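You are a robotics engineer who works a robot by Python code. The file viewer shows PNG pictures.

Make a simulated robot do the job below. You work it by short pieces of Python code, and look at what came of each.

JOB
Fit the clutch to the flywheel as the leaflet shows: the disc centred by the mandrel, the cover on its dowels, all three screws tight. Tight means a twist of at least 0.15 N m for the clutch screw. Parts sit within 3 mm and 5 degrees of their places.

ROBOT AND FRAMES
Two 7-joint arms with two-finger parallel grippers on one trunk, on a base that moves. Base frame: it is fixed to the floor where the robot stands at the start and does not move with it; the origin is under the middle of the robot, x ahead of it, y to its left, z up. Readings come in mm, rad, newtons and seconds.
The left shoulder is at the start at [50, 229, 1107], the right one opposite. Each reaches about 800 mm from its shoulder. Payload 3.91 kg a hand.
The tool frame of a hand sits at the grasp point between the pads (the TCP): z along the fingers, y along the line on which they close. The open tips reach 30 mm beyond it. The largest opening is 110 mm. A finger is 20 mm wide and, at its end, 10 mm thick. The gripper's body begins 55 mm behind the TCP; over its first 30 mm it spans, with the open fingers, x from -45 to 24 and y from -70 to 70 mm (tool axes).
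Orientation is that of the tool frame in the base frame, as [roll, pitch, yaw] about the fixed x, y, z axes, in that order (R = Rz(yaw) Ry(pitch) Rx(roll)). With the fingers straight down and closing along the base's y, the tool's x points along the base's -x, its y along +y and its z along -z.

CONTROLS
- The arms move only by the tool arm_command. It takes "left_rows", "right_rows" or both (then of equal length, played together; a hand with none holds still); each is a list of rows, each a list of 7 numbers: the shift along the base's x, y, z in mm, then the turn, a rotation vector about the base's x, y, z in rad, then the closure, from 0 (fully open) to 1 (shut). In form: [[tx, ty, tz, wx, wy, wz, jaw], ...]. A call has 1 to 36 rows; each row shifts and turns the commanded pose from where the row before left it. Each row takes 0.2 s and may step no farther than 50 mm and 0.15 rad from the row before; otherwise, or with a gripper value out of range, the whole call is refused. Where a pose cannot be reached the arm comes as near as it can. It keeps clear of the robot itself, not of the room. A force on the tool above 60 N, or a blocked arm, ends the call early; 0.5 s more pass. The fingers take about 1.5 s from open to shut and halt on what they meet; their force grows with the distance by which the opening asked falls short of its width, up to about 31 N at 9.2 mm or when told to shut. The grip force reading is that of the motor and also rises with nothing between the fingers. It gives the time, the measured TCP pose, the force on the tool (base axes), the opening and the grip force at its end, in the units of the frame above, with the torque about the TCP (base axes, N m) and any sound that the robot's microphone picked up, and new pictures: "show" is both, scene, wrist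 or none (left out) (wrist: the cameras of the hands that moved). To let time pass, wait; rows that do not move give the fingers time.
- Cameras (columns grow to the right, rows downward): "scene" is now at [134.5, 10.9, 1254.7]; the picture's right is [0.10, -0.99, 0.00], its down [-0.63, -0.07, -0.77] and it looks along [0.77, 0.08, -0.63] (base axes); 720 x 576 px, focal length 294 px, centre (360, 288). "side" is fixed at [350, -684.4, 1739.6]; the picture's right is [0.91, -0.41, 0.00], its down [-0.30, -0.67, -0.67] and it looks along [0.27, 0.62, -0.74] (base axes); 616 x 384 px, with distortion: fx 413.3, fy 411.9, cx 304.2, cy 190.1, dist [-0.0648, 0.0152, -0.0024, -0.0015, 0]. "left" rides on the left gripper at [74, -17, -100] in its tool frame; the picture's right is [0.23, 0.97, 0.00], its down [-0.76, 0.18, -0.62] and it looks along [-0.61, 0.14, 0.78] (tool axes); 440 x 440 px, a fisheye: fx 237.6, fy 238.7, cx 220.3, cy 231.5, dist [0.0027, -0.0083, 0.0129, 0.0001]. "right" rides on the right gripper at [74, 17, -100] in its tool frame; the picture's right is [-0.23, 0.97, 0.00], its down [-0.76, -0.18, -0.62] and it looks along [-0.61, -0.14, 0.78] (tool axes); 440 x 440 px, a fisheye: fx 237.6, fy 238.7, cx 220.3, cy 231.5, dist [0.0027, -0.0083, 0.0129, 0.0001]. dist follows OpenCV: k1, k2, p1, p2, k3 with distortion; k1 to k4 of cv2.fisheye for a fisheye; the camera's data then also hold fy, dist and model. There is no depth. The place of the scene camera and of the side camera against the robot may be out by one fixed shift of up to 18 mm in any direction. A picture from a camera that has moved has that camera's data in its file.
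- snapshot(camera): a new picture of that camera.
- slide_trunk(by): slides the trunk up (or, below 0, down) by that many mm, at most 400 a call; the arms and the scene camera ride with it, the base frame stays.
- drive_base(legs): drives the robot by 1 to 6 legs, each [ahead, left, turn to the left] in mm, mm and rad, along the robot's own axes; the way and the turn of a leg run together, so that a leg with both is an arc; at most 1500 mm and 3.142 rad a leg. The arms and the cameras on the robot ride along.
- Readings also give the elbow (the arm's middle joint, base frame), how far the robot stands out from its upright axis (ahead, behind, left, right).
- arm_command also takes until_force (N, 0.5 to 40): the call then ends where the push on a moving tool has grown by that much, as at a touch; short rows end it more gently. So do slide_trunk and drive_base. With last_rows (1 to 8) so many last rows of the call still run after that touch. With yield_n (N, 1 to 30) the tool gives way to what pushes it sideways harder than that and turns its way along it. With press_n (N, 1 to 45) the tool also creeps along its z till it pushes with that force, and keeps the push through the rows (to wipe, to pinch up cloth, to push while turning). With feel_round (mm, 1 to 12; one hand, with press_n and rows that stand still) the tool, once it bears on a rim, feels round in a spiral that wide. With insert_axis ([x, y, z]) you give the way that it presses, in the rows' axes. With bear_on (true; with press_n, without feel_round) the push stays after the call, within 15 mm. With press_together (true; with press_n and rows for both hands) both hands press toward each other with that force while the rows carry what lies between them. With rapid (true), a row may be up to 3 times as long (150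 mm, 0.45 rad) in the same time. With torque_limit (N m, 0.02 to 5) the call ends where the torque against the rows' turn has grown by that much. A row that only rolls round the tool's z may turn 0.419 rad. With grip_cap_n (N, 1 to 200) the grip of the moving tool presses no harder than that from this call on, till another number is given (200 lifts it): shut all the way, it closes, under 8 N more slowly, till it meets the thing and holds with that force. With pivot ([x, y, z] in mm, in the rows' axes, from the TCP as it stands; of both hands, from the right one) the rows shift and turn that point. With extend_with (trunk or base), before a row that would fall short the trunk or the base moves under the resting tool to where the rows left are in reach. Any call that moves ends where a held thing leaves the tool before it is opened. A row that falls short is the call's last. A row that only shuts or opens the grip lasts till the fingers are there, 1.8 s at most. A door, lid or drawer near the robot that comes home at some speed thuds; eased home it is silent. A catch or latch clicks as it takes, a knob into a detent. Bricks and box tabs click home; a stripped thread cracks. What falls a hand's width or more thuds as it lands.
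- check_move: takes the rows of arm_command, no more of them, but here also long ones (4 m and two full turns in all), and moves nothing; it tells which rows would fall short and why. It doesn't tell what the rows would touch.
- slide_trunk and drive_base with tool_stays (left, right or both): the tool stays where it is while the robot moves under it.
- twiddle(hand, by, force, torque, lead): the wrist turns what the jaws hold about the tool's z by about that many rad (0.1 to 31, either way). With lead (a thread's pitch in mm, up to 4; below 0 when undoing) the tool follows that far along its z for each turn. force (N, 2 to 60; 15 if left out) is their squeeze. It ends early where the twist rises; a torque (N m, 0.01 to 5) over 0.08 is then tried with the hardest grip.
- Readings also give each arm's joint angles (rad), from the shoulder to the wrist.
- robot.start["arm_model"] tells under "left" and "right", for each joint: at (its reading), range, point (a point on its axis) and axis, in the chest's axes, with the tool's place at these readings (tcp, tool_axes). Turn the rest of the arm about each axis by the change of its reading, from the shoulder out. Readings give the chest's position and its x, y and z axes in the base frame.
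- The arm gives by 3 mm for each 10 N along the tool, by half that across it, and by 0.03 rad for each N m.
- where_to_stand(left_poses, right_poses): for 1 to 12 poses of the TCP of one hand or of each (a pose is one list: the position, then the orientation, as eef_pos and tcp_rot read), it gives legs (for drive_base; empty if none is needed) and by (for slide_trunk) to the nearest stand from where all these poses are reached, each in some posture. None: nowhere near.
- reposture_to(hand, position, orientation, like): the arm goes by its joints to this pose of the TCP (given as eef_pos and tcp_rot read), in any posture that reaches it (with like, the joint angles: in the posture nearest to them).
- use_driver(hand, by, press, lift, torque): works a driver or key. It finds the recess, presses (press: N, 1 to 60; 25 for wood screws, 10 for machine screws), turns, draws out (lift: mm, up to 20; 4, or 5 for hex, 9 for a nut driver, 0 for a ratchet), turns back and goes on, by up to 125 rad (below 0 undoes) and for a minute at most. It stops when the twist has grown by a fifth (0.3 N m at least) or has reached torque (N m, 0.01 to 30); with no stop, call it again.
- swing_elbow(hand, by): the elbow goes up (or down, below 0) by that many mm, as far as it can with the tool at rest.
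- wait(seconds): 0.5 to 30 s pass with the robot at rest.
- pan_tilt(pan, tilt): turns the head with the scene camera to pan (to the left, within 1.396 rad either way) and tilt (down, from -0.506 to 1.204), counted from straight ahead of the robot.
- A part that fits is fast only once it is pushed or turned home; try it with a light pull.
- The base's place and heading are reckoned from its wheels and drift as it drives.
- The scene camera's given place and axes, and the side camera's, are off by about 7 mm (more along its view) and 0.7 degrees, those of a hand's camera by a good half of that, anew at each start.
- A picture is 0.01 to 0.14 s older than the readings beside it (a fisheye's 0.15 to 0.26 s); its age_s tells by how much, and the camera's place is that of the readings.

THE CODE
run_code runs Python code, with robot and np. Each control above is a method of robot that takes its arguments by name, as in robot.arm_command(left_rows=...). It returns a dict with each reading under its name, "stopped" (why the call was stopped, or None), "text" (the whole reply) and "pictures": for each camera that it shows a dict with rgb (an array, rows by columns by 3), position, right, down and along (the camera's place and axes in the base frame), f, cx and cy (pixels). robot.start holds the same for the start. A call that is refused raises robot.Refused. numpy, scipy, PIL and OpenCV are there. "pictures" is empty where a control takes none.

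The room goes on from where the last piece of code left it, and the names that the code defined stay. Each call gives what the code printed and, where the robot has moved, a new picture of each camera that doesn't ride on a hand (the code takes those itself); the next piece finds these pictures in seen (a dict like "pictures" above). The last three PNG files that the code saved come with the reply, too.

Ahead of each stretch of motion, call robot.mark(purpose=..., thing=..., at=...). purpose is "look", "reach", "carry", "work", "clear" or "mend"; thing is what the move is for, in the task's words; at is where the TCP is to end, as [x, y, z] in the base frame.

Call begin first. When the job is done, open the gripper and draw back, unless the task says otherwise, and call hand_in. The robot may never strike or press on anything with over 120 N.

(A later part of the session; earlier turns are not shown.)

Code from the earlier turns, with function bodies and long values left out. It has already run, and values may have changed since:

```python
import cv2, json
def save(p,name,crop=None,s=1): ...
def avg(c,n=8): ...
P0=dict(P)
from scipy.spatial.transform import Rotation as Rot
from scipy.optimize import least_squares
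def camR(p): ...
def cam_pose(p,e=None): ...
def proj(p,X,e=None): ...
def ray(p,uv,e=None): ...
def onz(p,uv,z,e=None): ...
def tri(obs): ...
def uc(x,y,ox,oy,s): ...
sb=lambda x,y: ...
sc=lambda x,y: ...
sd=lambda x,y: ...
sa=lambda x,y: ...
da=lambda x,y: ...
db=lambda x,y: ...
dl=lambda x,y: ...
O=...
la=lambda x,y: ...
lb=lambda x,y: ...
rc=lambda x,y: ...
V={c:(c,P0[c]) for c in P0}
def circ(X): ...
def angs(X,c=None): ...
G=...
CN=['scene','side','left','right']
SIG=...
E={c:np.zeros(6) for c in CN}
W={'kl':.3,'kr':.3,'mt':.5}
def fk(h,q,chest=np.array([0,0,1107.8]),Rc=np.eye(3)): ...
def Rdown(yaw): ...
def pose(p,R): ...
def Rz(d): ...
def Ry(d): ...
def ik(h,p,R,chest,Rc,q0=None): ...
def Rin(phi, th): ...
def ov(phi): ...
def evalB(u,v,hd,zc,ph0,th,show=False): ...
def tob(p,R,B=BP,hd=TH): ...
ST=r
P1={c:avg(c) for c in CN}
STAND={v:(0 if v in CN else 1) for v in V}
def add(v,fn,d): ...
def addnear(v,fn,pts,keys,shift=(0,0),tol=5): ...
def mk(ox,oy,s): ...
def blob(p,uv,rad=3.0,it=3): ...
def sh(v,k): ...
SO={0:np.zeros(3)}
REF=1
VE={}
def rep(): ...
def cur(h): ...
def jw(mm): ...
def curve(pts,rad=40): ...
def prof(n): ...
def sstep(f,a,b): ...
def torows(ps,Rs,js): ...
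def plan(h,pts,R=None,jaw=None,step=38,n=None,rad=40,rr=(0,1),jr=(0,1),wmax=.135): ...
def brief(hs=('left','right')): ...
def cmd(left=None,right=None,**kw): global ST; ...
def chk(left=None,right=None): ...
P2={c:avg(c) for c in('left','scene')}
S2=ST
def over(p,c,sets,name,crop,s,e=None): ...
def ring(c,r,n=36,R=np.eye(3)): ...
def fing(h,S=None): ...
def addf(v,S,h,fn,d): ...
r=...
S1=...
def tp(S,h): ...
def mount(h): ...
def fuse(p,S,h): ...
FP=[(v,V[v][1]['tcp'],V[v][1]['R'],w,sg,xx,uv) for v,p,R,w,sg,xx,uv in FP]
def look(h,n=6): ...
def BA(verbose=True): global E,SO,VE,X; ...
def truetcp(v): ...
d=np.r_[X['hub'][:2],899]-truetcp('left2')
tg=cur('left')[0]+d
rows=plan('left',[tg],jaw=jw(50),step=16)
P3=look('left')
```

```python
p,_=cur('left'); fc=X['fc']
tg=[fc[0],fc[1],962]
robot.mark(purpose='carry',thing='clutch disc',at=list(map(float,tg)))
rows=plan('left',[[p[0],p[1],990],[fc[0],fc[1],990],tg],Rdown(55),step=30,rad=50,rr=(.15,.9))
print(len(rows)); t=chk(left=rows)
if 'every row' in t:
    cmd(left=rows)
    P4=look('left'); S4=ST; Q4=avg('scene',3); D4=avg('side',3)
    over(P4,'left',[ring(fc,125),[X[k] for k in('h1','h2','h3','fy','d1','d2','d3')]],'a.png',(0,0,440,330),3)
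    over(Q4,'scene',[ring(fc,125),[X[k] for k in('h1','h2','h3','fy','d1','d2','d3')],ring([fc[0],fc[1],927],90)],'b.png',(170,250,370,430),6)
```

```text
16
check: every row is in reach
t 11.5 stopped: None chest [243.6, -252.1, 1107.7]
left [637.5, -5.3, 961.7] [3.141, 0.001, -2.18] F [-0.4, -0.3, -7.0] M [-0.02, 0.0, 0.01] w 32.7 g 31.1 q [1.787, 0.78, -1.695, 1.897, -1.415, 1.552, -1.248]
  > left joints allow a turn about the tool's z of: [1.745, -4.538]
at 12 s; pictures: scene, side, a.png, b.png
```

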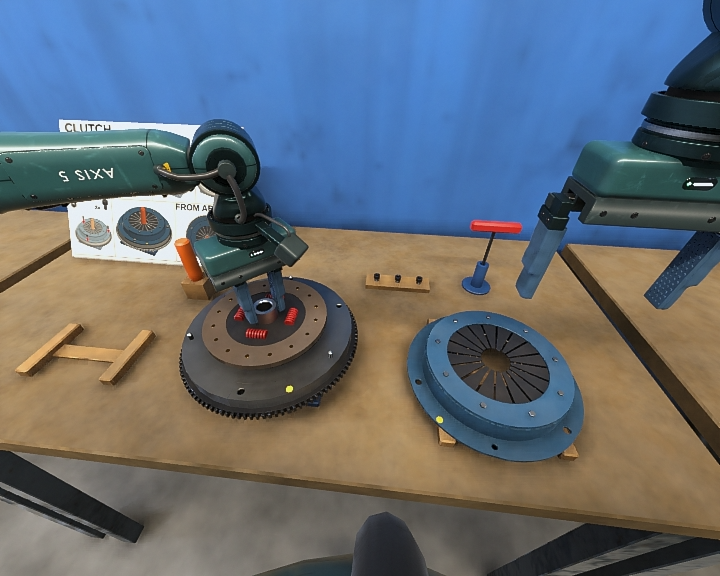

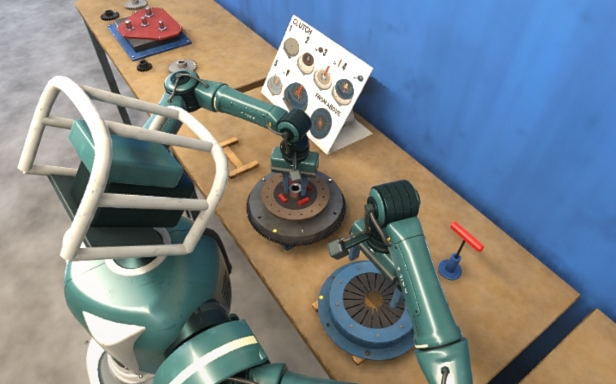

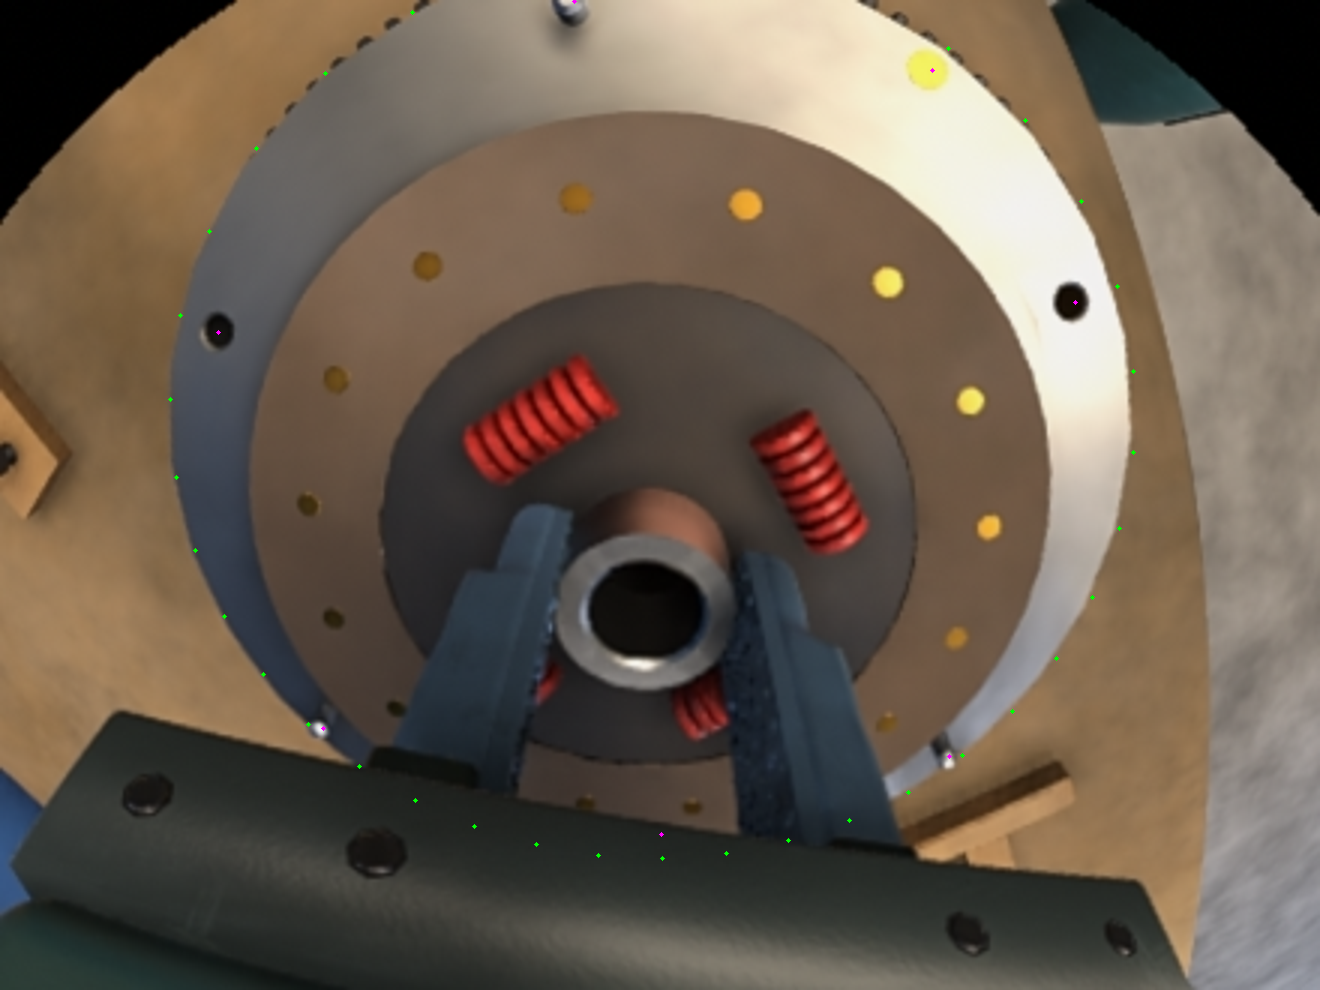

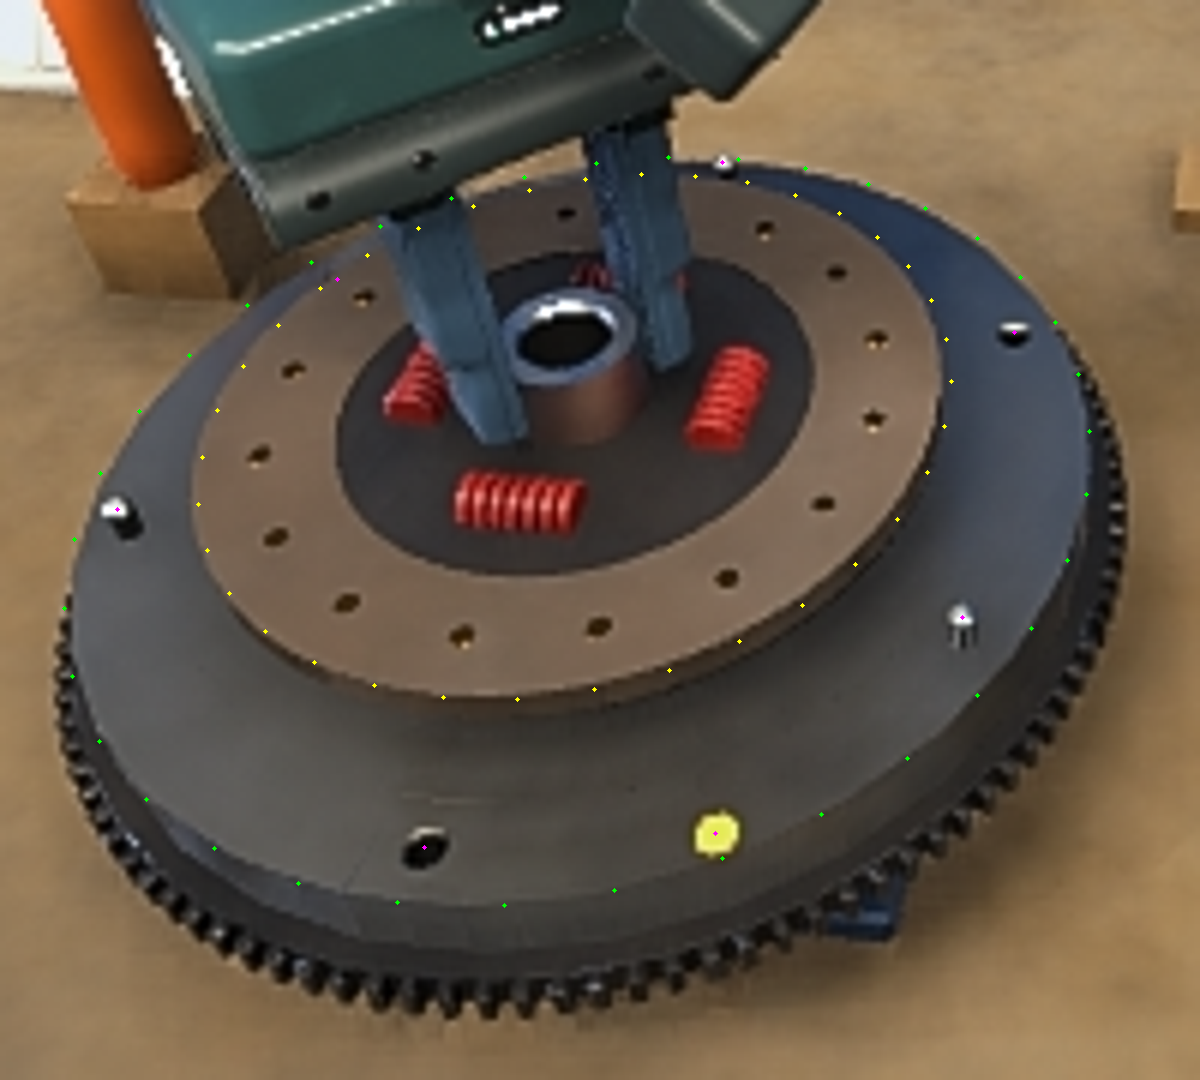

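```python
V['left4']=('left',P4); V['scene4']=('scene',Q4)
add('left4',mk(0,0,3),{'fy':(928,69),'h1':(1071,302),'h2':(217,332),'d3':(319,728),'d1':(948,760)})
add('scene4',mk(170,250,6),{'fy':(716,833),'h1':(426,847),'h2':(1014,333),'d1':(116,509),'d2':(961,617),'d3':(724,162)})
pts=[(576,199),(746,204),(888,282),(970,401),(989,526),(956,637),(886,722),(692,806),(333,618),(308,504),(335,379),(427,265)]
nk=[]
for i,q in enumerate(pts):
    uv=blob(P4,(q[0]/3,q[1]/3),7 if i<5 or i>8 else 5); k='e%d'%i; O[k]={'left4':uv}; X[k]=onz(P4,uv,926.5,E['left'])[0]; nk.append(k)
addnear('scene4',mk(170,250,6),[(566,213),(765,229),(837,273),(877,340),(874,420),(823,504),(727,578),(598,626),(461,636),(346,603),(275,537),(259,455),(293,370),(364,297)],nk)
nk=[k for k in nk if len(O[k])>1]
BA(['fc','mt']); c=circ([X[k] for k in nk]); print(c,[X[k][2].round(1) for k in nk]); dd=X['fc'][:2]-c[0]; print(dd,truetcp('left4'),P4['tcp'],angs(np.array([X[k] for k in nk]))%22.5)
```

```text
no match (566, 213) 33.819444908090894
no match (293, 370) 14.468029958049891
scene [ 3.7  10.53  6.64] [ -6.47   8.41 -11.28] +- [0.81 0.99 1.05 1.43 1.51 1.28]
side [4.15 1.33 6.21] [ 4.29  4.17 -2.81] +- [2.16 2.42 2.   2.22 2.02 1.92]
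left [2.33 2.56 6.6 ] [-0.42  1.07 -5.76] +- [0.27 0.45 1.11 1.57 1.4  1.31]
right [-0.63 -0.51 -4.56] [-1.2   0.71  7.04] +- [0.41 0.53 1.16 2.16 1.92 1.45]
cost 110.33841595427197 432 {0: array([-4.46,  3.97, -0.09])} pad 1.1179367745843867 30.005495001456143 fing res 1.32208173929277
fc [637.34  -7.29 906.  ] [0.63 0.58 1.33] {'scene': 0.2, 'side': 0.3, 'left': 0.2, 'scene1': 0.2, 'left1': 0.3}
mt [730.53 211.33 962.15] [2.52 3.03 2.42] {'side': 0.4, 'right': 0.3, 'scene1': 0.3}
(array([638.09,  -4.38]), np.float64(75.27181677844906), np.float64(0.2027959662623174)) [np.float64(926.1), np.float64(926.6), np.float64(926.6), np.float64(926.4), np.float64(926.4), np.float64(926.4), np.float64(925.6), np.float64(926.0), np.float64(924.6), np.float64(925.4), np.float64(924.9), np.float64(925.6)]
[-0.75 -2.91] [636.72  -5.47 962.13] [637.31  -5.75 962.25] [ 9.75  9.72  9.98 10.14 10.34 10.45 10.25 10.22 10.63 10.26 10.29  9.89]
at 12 s; pictures: none, as the robot has not moved
```

```python
robot.mark(purpose='carry',thing='clutch disc',at=[636.8,-8.2,949])
cmd(left=[[-.4,-1.6,-3,0,0,0,1],[-.35,-1.3,-3,0,0,0,1],[0,0,-2.5,0,0,0,1]]+[[0,0,-1.2,0,0,0,1]]*9,until_force=6)
P5=look('left'); Q5=avg('scene',3)
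fc=X['fc']
over(Q5,'scene',[ring(fc,125),[X[k] for k in('h1','h2','h3','fy','d1','d2','d3')],ring([fc[0],fc[1],914],90)],'b.png',(170,250,370,430),6)
```

```text
t 14.2 stopped: stopped in row 11 (left hand): the force on the tool changed by as much as was asked; the commanded pose now lies on the row's line, as far along as the tool got chest [243.5, -252.2, 1107.8]
left [635.5, -8.8, 949.5] [-3.141, 0.001, -2.182] F [-1.0, 0.5, -4.2] M [-0.12, -0.02, -0.08] w 32.7 g 30.9 q [1.775, 0.773, -1.719, 1.908, -1.435, 1.52, -1.234]
  > left joints allow a turn about the tool's z of: [1.745, -4.189]
  > stopped in row 11 (left hand): the force on the tool changed by as much as was asked; the commanded pose now lies on the row's line, as far along as the tool got
at 14 s; pictures: scene, side, b.png
```

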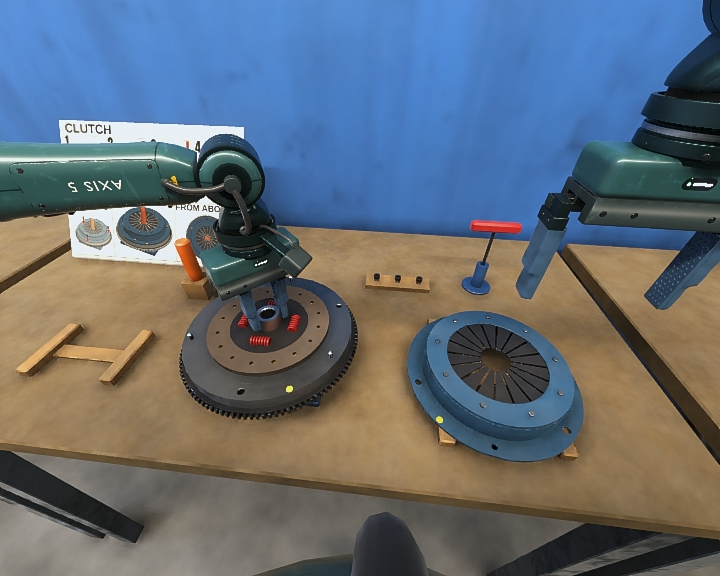

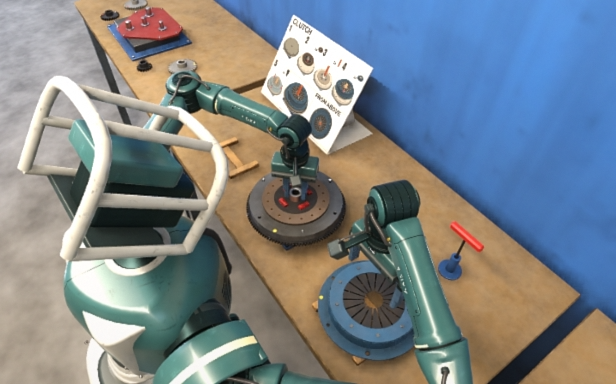

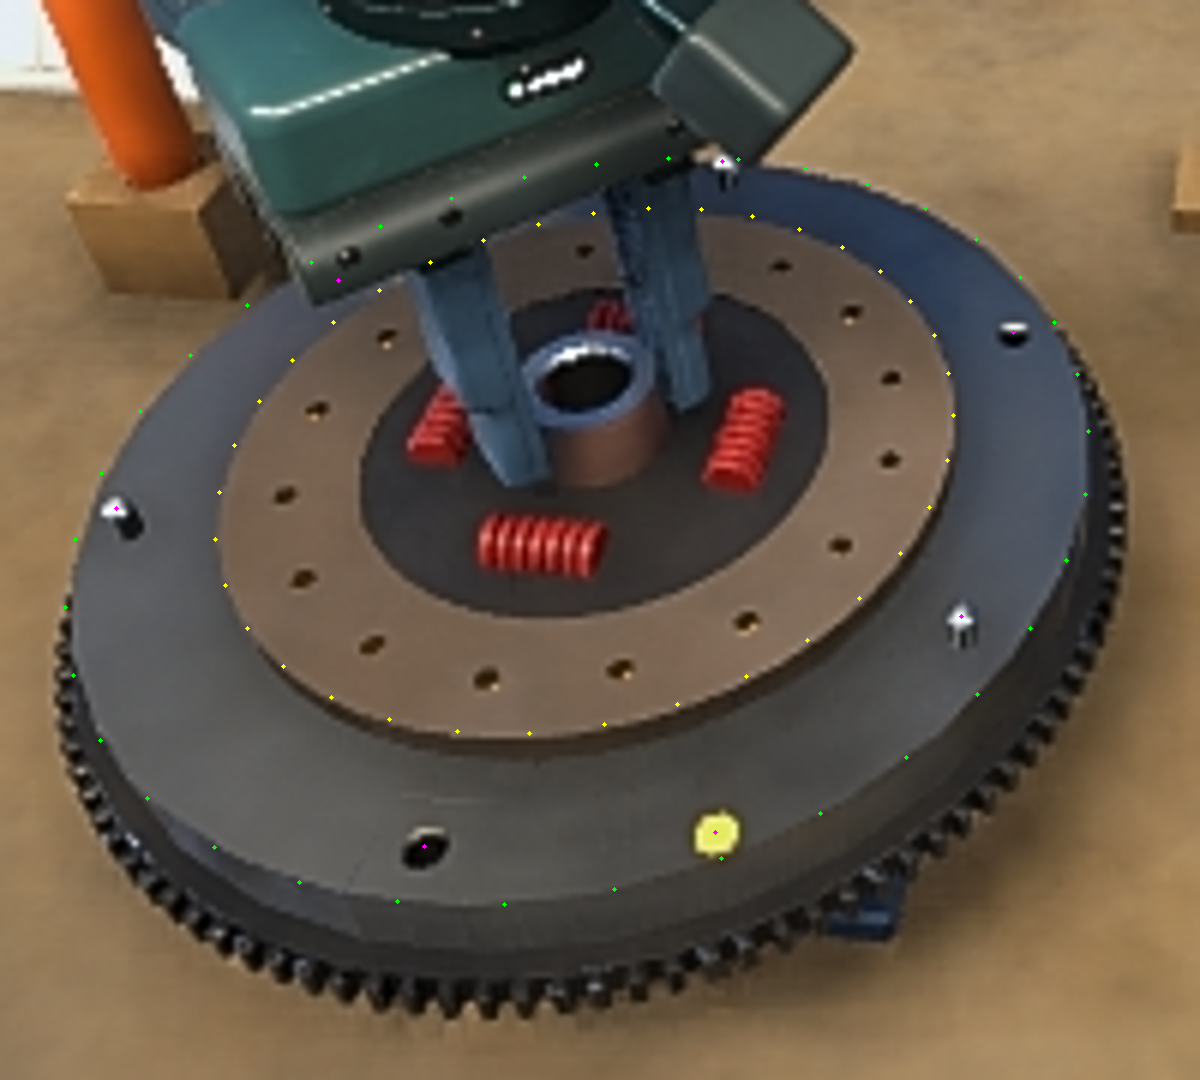

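```python
def track(pa,pb,uv,uv2=None,hw=7,sr=5):
    a=cv2.getRectSubPix(pa['rgb'],(2*hw+1,2*hw+1),(uv[0]-.5,uv[1]-.5)).astype(np.float32)
    uv2=uv if uv2 is None else uv2; c=(round(uv2[0]-.5),round(uv2[1]-.5))
    b=cv2.getRectSubPix(pb['rgb'],(2*(hw+sr)+1,)*2,(float(c[0]),float(c[1]))).astype(np.float32)
    m=cv2.matchTemplate(b,a,cv2.TM_CCOEFF_NORMED); j,i=np.unravel_index(m.argmax(),m.shape)
    def sub(l,c_,r): return .5*(l-r)/(l-2*c_+r)
    dx=sub(*m[j,i-1:i+2]) if 0<i<2*sr else 0; dy=sub(*m[j-1:j+2,i]) if 0<j<2*sr else 0
    return (c[0]+i-sr+dx+.5,c[1]+j-sr+dy+.5),m.max()
def carry_obs(va,vb,keys,thr=.8):
    for k in keys:
        if va in O[k]:
            g=proj(V[vb][1],X[k],E[V[vb][0]])[0] if k in X else None
            uv,s=track(V[va][1],V[vb][1],O[k][va],g)
            if s>thr: O[k][vb]=uv
            else: print('lost',k,s)
V['left5']=('left',P5); V['scene5']=('scene',Q5)
FK=['fy','h1','h2','h3','d1','d2','d3']
carry_obs('left4','left5',FK); carry_obs('scene4','scene5',FK)
gk=[]
for k in nk:
    g='g'+k[1:]; X[g]=X[k]+[-1,-3,-12.5]; O[g]={}
    for a,b in(('left4','left5'),('scene4','scene5')):
        uv,s=track(V[a][1],V[b][1],O[k][a],proj(V[b][1],X[g],E[V[b][0]])[0]); O[g][b]=uv
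    gk.append(g)
G['disc2']=gk
BA(['fc','mt']); c=circ([X[k] for k in gk]); print(c,X['g0'][2],X['fc'][:2]-c[0],truetcp('left5'),P5['tcp'])
over(P1['scene'],'scene',[ring(X['mt'],11,16),ring([*X['mt'][:2],878],11,16)],'a.png',(160,225,235,305),12)
over(P0['side'],'side',[ring(X['mt'],11,16),ring([*X['mt'][:2],878],11,16)],'b.png',(270,115,320,170),16)
```

```text
lost d3 0.5296677
lost d3 0.37372607
scene [ 3.7  10.77  6.41] [ -5.8    8.47 -11.1 ] +- [0.77 0.94 1.02 1.35 1.47 1.23]
side [3.81 1.56 6.28] [ 4.52  4.36 -2.87] +- [2.14 2.4  1.98 2.21 2.01 1.91]
left [2.28 2.56 6.49] [-0.51  1.36 -5.69] +- [0.27 0.44 1.08 1.49 1.36 1.3 ]
right [-0.64 -0.48 -4.66] [-1.02  0.79  7.11] +- [0.41 0.53 1.13 2.13 1.91 1.44]
cost 123.12040331623318 474 {0: array([-4.5 ,  4.03, -0.09])} pad 1.1517093351829566 30.00730371966438 fing res 1.3174301970930458
fc [637.19  -7.35 906.16] [0.58 0.56 1.27] {'scene': 0.2, 'side': 0.3, 'left': 0.2, 'scene1': 0.2, 'left1': 0.3}
mt [730.37 211.23 962.34] [2.51 3.02 2.39] {'side': 0.4, 'right': 0.3, 'scene1': 0.3}
(array([636.9 ,  -7.82]), np.float64(75.13440060370651), np.float64(0.11553631345536762)) 913.6484079805253 [0.29 0.47] [635.79  -8.94 949.71] [635.34  -9.03 949.78]
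at 14 s; pictures: a.png, b.png
```

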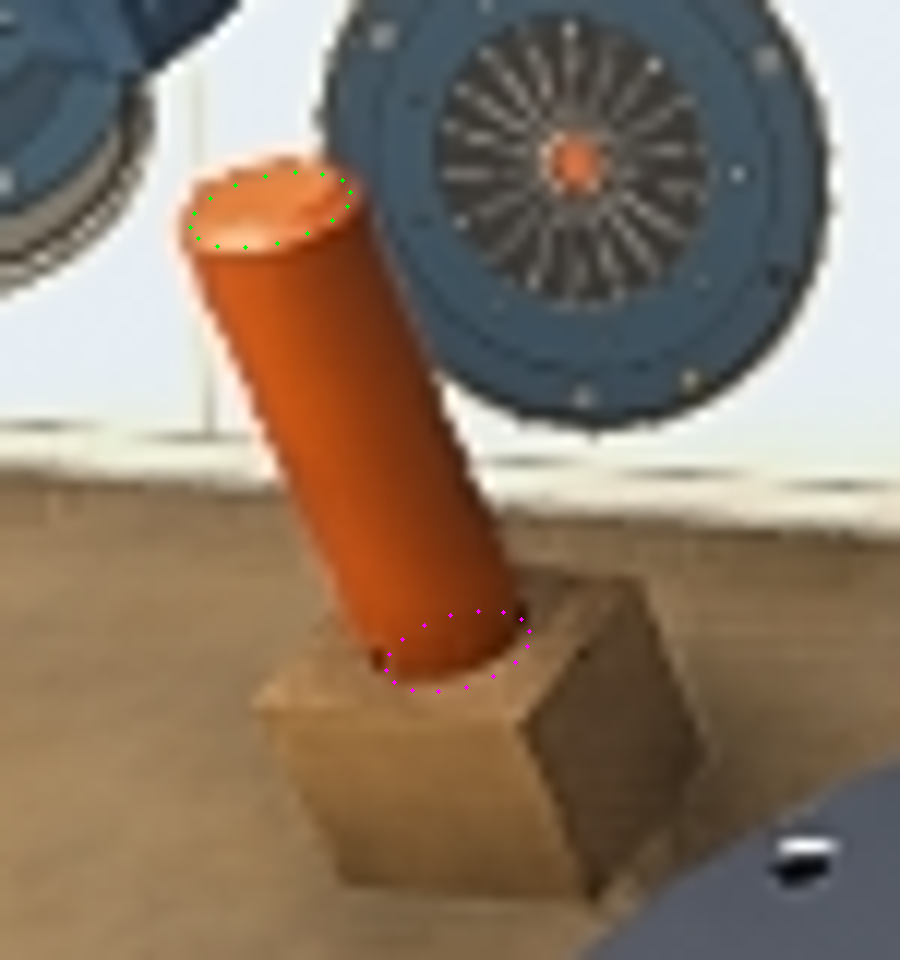

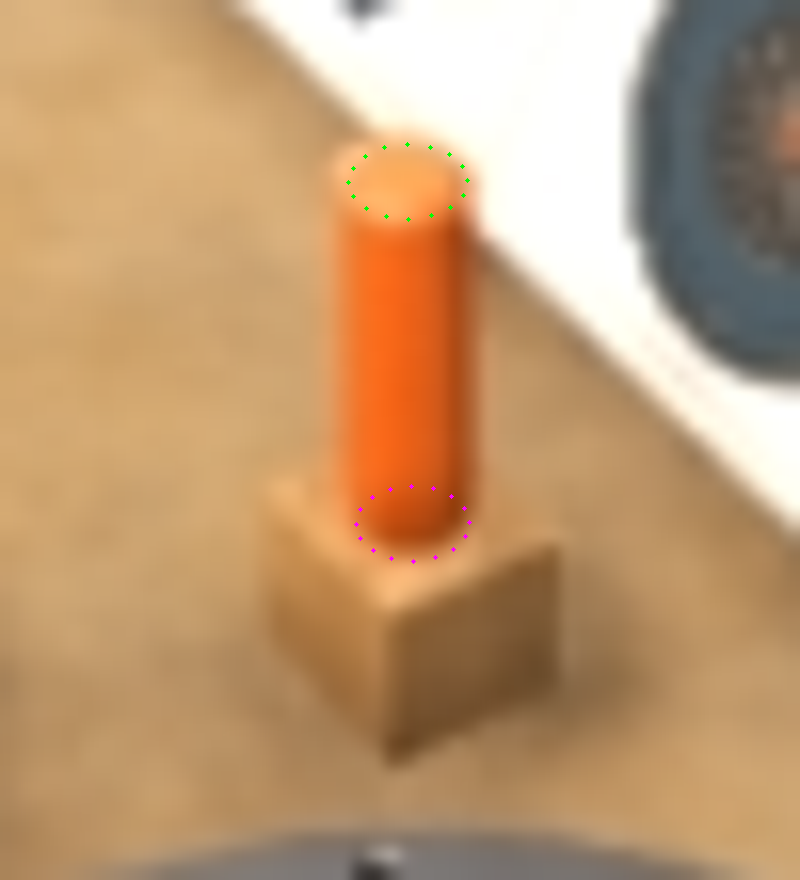

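```python
p,_=cur('left'); m=X['mt']
robot.mark(purpose='clear',thing='clutch disc',at=[float(p[0]),float(p[1]),949.5])
cmd(left=[[0,0,0,0,0,0,jw(50)]])
tg=[m[0],m[1],972]
robot.mark(purpose='reach',thing='mandrel',at=list(map(float,tg)))
rows=plan('left',[[p[0],p[1],1000],[m[0],m[1],1030],tg],step=36,rad=35)
print(len(rows)); t=chk(left=rows)
if 'every row' in t:
    cmd(left=rows)
    P6=look('left'); Q6=avg('scene',3)
    over(P6,'left',[fing('left'),ring(X['mt'],12,24),ring([*X['mt'][:2],884],12,24)],'a.png',(120,100,320,320),5)
    over(Q6,'scene',[fing('left'),ring(X['mt'],12,16)],'b.png',(140,195,245,305),9)
```

```text
t 15.1 stopped: None chest [243.2, -252.4, 1107.8]
left [635.5, -8.7, 949.4] [-3.141, 0.002, -2.18] F [-0.1, -0.2, -0.3] M [-0.01, 0.0, -0.01] w 49.7 g 0.1 q [1.775, 0.773, -1.719, 1.906, -1.436, 1.52, -1.236]
  > left_mean force: [0.07, 0.15, -0.65]
  > right_mean force: [-0.16, 0.05, -0.27]
  > left joints allow a turn about the tool's z of: [1.745, -4.189]
12
check: every row is in reach
t 17.9 stopped: None chest [243.2, -252.4, 1108.0]
left [731.0, 210.3, 970.7] [3.138, 0.002, -2.182] F [-0.4, 0.5, 0.0] M [-0.03, 0.0, 0.01] w 49.7 g 0.1 q [1.747, 0.829, -1.703, 1.15, -1.464, 1.62, -2.039]
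  > left joints allow a turn about the tool's z of: [0.873, -5.061]
at 18 s; pictures: scene, side, a.png, b.png
```

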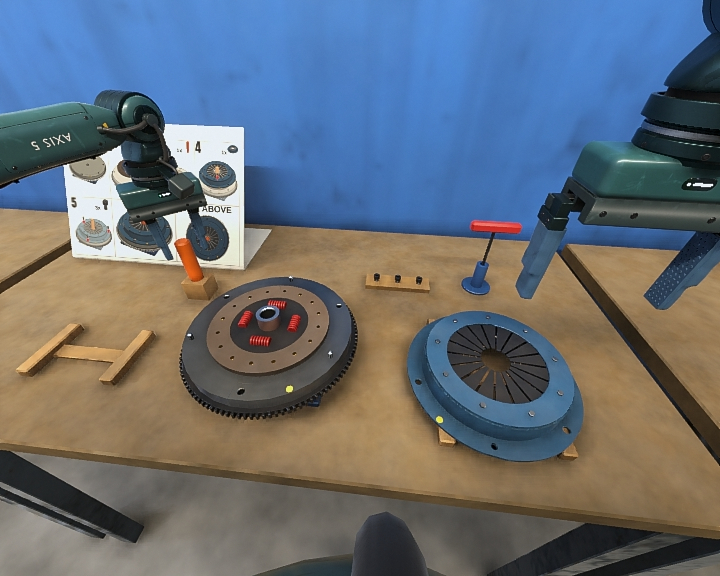

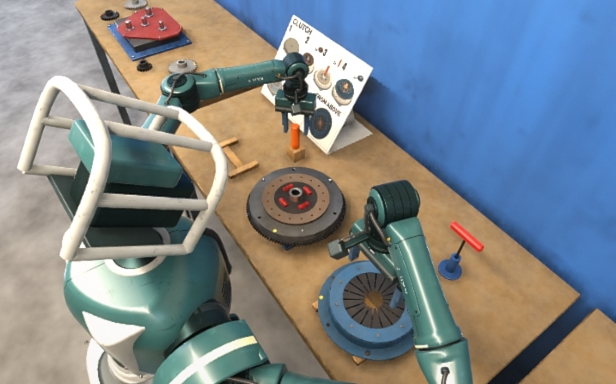

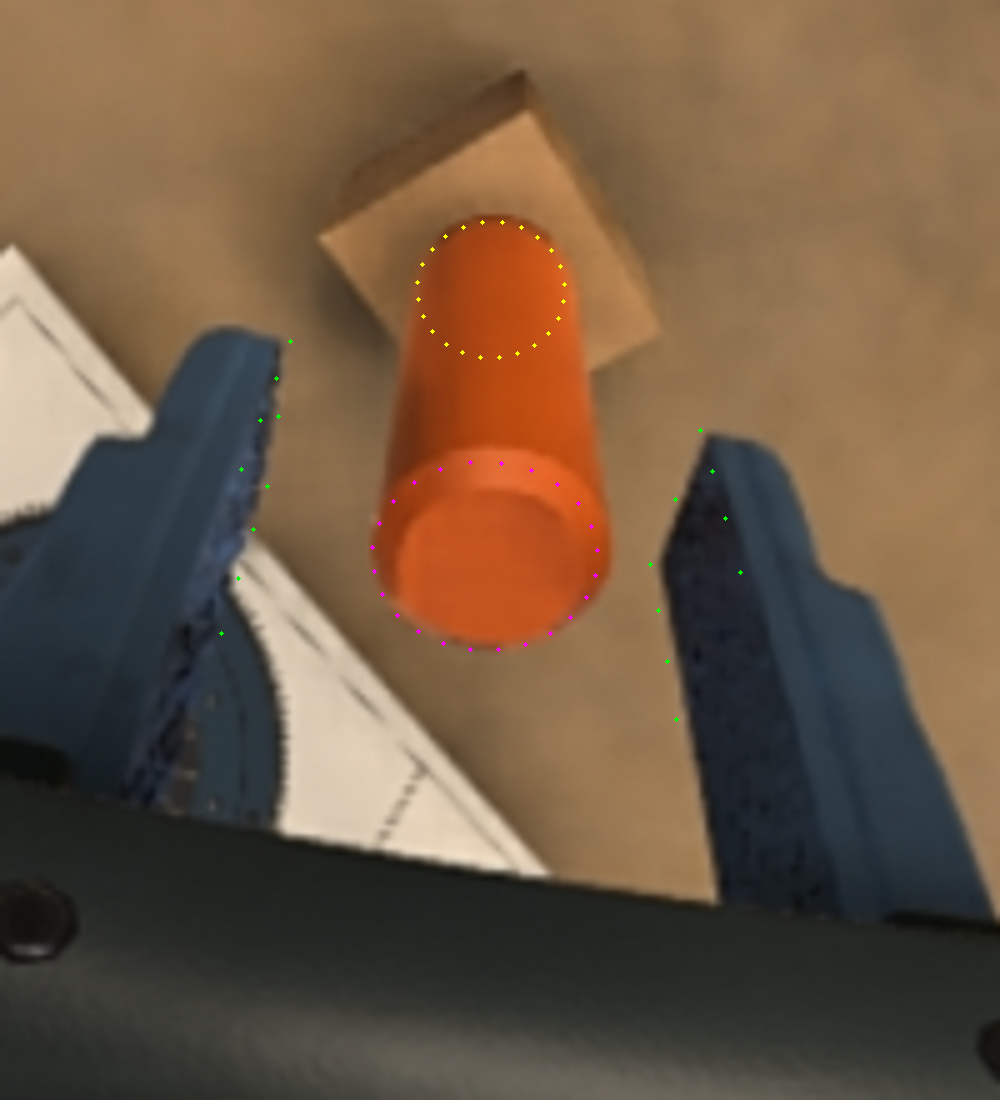

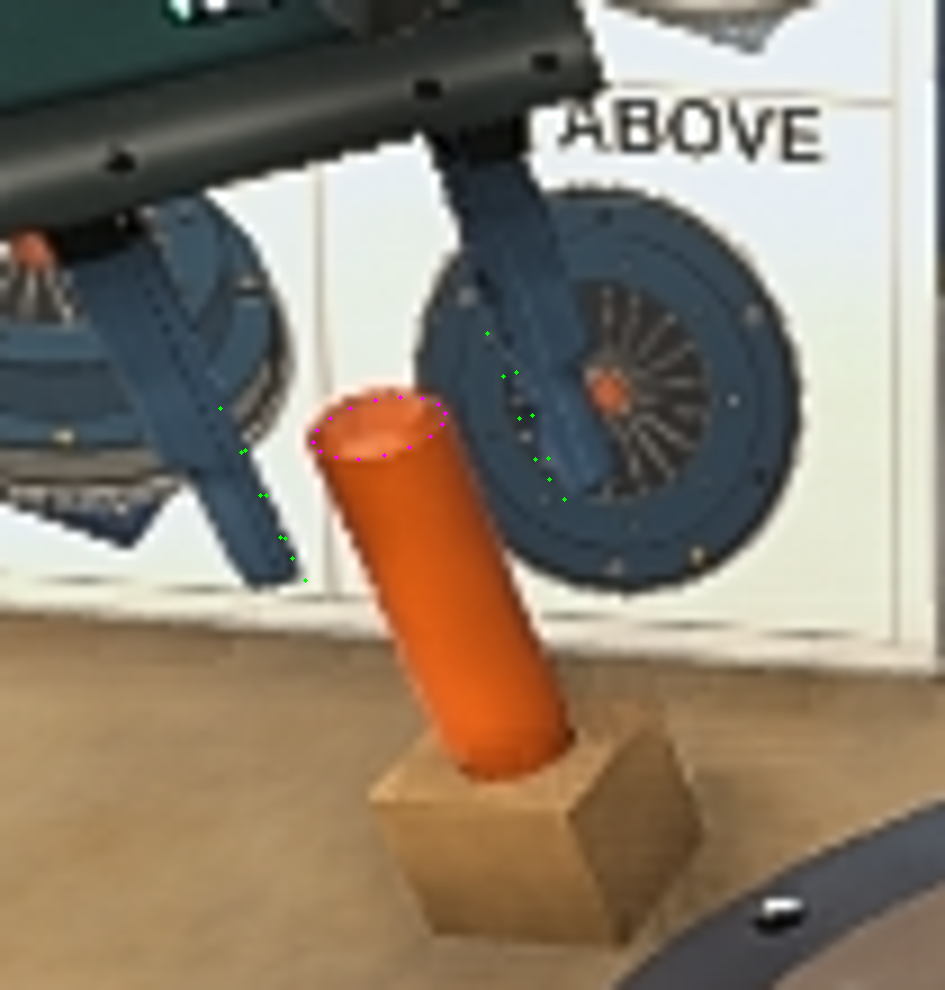

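```python
mm=onz(P6,mk(120,100,5)(491,567),964,E['left'])[0]; d=mm-P6['tcp']; print(mm,d)
robot.mark(purpose='reach',thing='mandrel',at=[float(mm[0]),float(mm[1]),955])
cmd(left=[[d[0]/2,d[1]/2,-8,0,0,0,jw(45)],[d[0]/2,d[1]/2,-8,0,0,0,jw(38)],[0,0,0,0,0,0,1]])
p,_=cur('left')
if 20<ST['left_width']<29:
    tg=[636.5,-8.3,1062]
    robot.mark(purpose='carry',thing='mandrel',at=tg)
    rows=plan('left',[[p[0],p[1],1050],[tg[0],tg[1],1082],tg],step=32,rad=42)
    print(len(rows)); t=chk(left=rows)
    if 'every row' in t:
        cmd(left=rows)
P7=look('left'); Q7=avg('scene',3); D7=avg('side',3)
HUB=np.array([636.9,-7.8,933.5]); p=P7['tcp']
ax=[p+[0,0,-z] for z in range(0,125,5)]
over(P7,'left',[ax,ring(HUB,17,24)],'a.png',(150,100,290,290),6)
over(Q7,'scene',[ax,ring(HUB,17,16)],'b.png',(195,205,315,345),8)
over(D7,'side',[ax,ring(HUB,17,16)],'c.png',(260,125,330,215),12)
```

```text
[729.63 211.12 964.  ] [-1.15  0.71 -6.55]
t 19.4 stopped: None chest [243.2, -252.3, 1108.0]
left [729.9, 211.3, 955.1] [3.141, 0.002, -2.18] F [0.3, -0.3, 0.2] M [0.0, 0.03, -0.06] w 24.8 g 30.6 q [1.721, 0.84, -1.707, 1.166, -1.471, 1.59, -2.033]
  > left joints allow a turn about the tool's z of: [0.873, -5.061]
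13
check: every row is in reach
t 22.4 stopped: None chest [243.2, -252.3, 1108.0]
left [635.5, -8.1, 1063.2] [3.141, 0.004, -2.18] F [-0.3, 0.8, -0.8] M [0.04, -0.03, -0.01] w 24.5 g 30.5 q [1.955, 0.737, -1.599, 1.796, -1.243, 1.733, -1.271]
  > left joints allow a turn about the tool's z of: [1.745, -4.538]
at 22 s; pictures: scene, side, a.png, b.png, c.png
```

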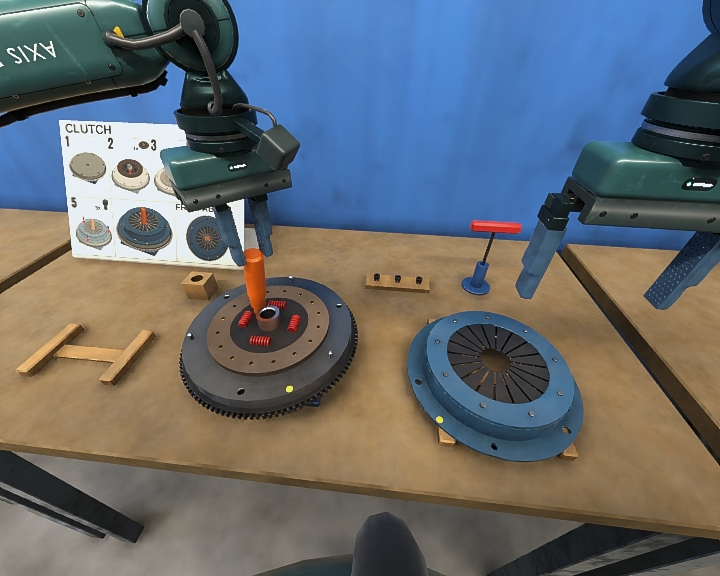

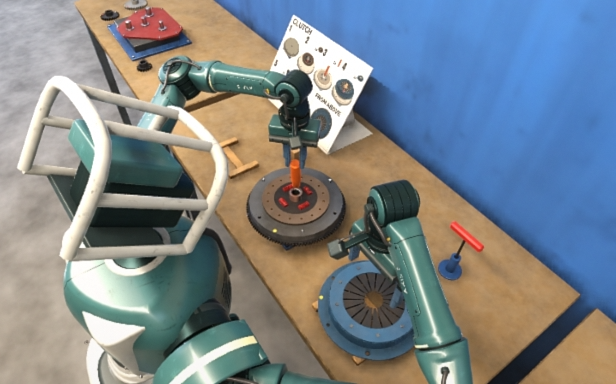

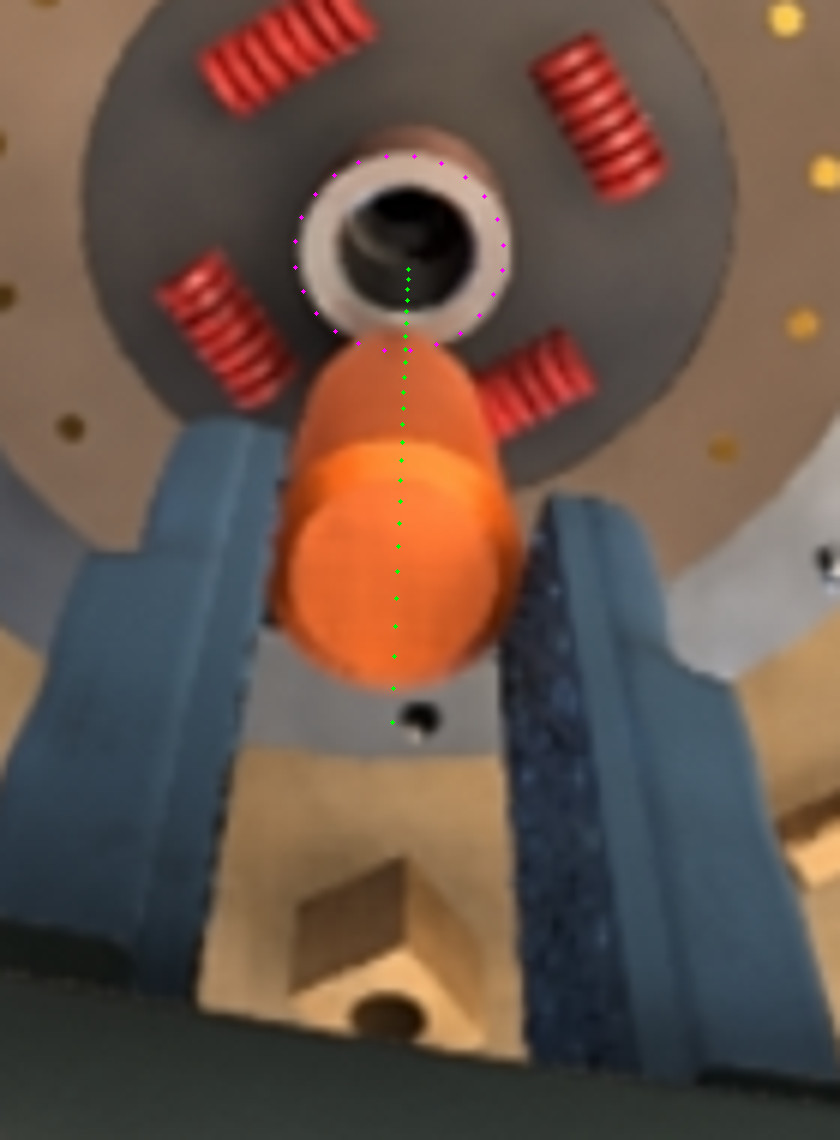

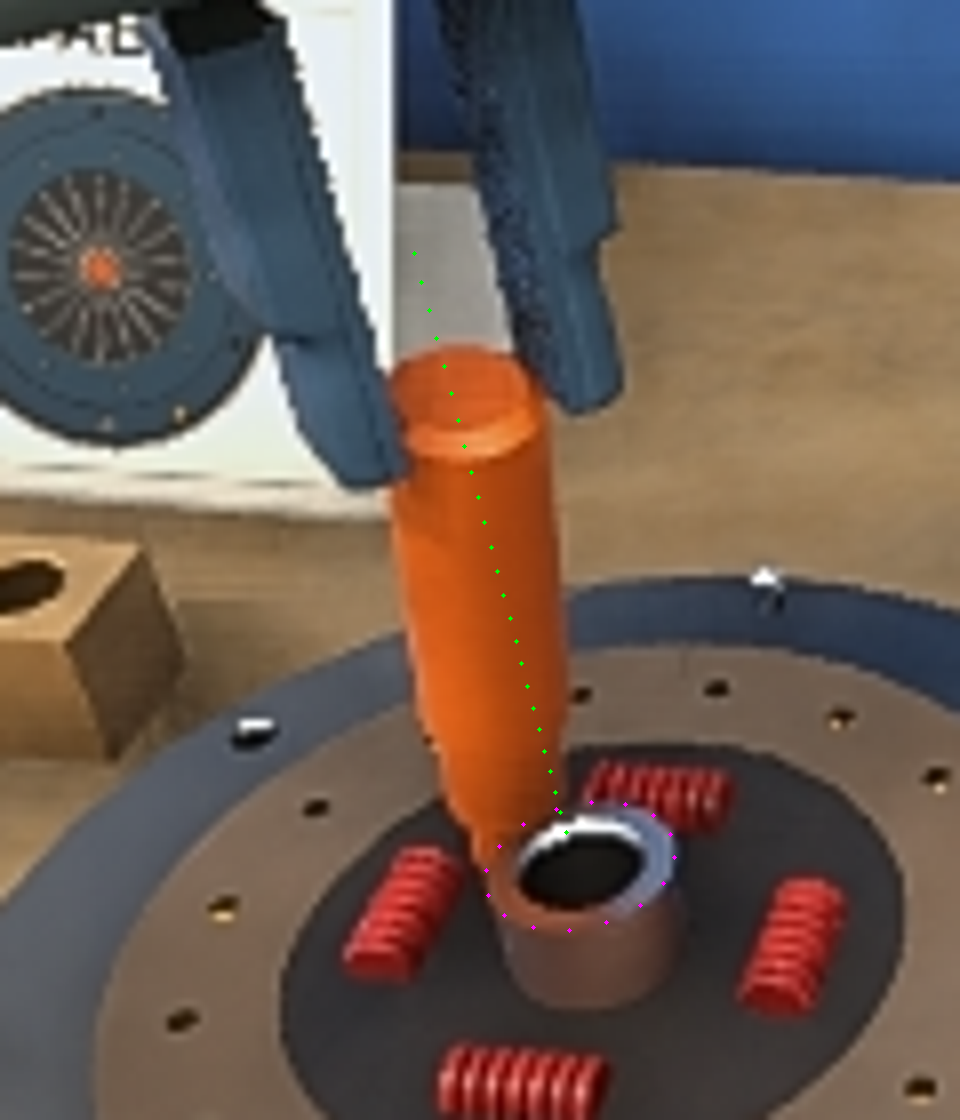

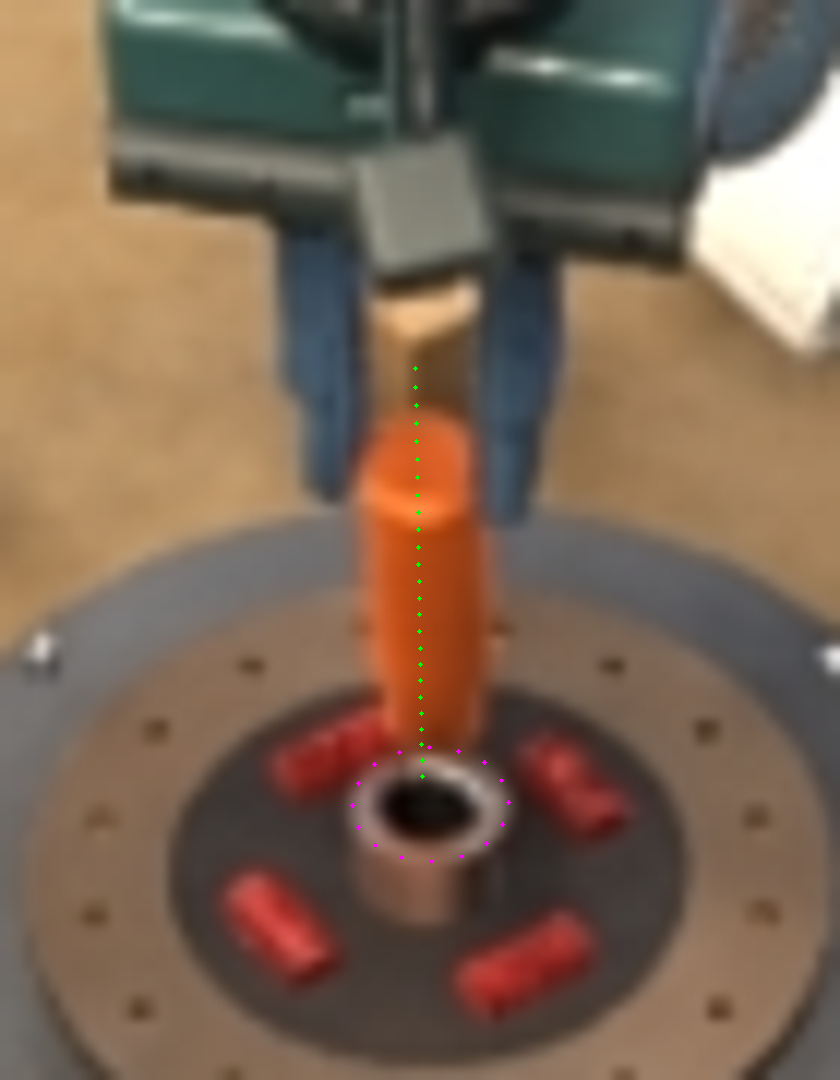

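```python
print(np.cumsum(np.array(rows)[:,:3],0))
top,res=tri([(P7,mk(150,100,6)(393,581),E['left']),(Q7,mk(195,205,8)(462,387),E['scene']),(D7,mk(260,125,12)(420,455),E['side'])]); print(top,res,P7['R'].T@(top-P7['tcp']))
P7b=look('left'); print('drift',track(P7,P7b,mk(150,100,6)(393,460),hw=16))
print('block',track(Q6,Q7,(205,292),hw=6),'disc',[np.round(np.array(track(Q6,Q7,O[k]['scene5'])[0])-O[k]['scene5'],2) for k in gk[:5]])
save(Q7,'a.png',(230,240,295,335),12); save(Q7,'b.png',(175,262,230,305),16)
save(P2['scene'],'c.png',(150,135,200,200),16)
```

```text
[[   0.      0.      7.5 ]
 [   0.      0.     28.29]
 [  -0.07   -0.16   57.6 ]
 [  -4.29  -10.09   86.36]
 [ -15.09  -35.49   99.96]
 [ -27.25  -64.07  104.24]
 [ -39.41  -92.66  108.4 ]
 [ -51.57 -121.25  112.57]
 [ -63.73 -149.85  116.74]
 [ -75.89 -178.44  120.9 ]
 [ -87.32 -205.3   123.28]
 [ -93.4  -219.6   114.4 ]
 [ -93.4  -219.6   106.9 ]]
[ 635.69   -8.58 1039.66] [0.71 1.03 0.33] [ 0.32 -0.91 23.59]
drift ((np.float64(215.46395160630345), np.float64(176.64018492400646)), np.float32(0.9992082))
block ((np.float64(205.21897965669632), np.float64(292.5354229621589)), np.float32(0.951222)) disc [array([ 0.31, -0.04]), array([0.05, 0.07]), array([-0.04,  0.07]), array([-0.12,  0.13]), array([-0.05,  0.02])]
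at 22 s; pictures: a.png, b.png, c.png
```

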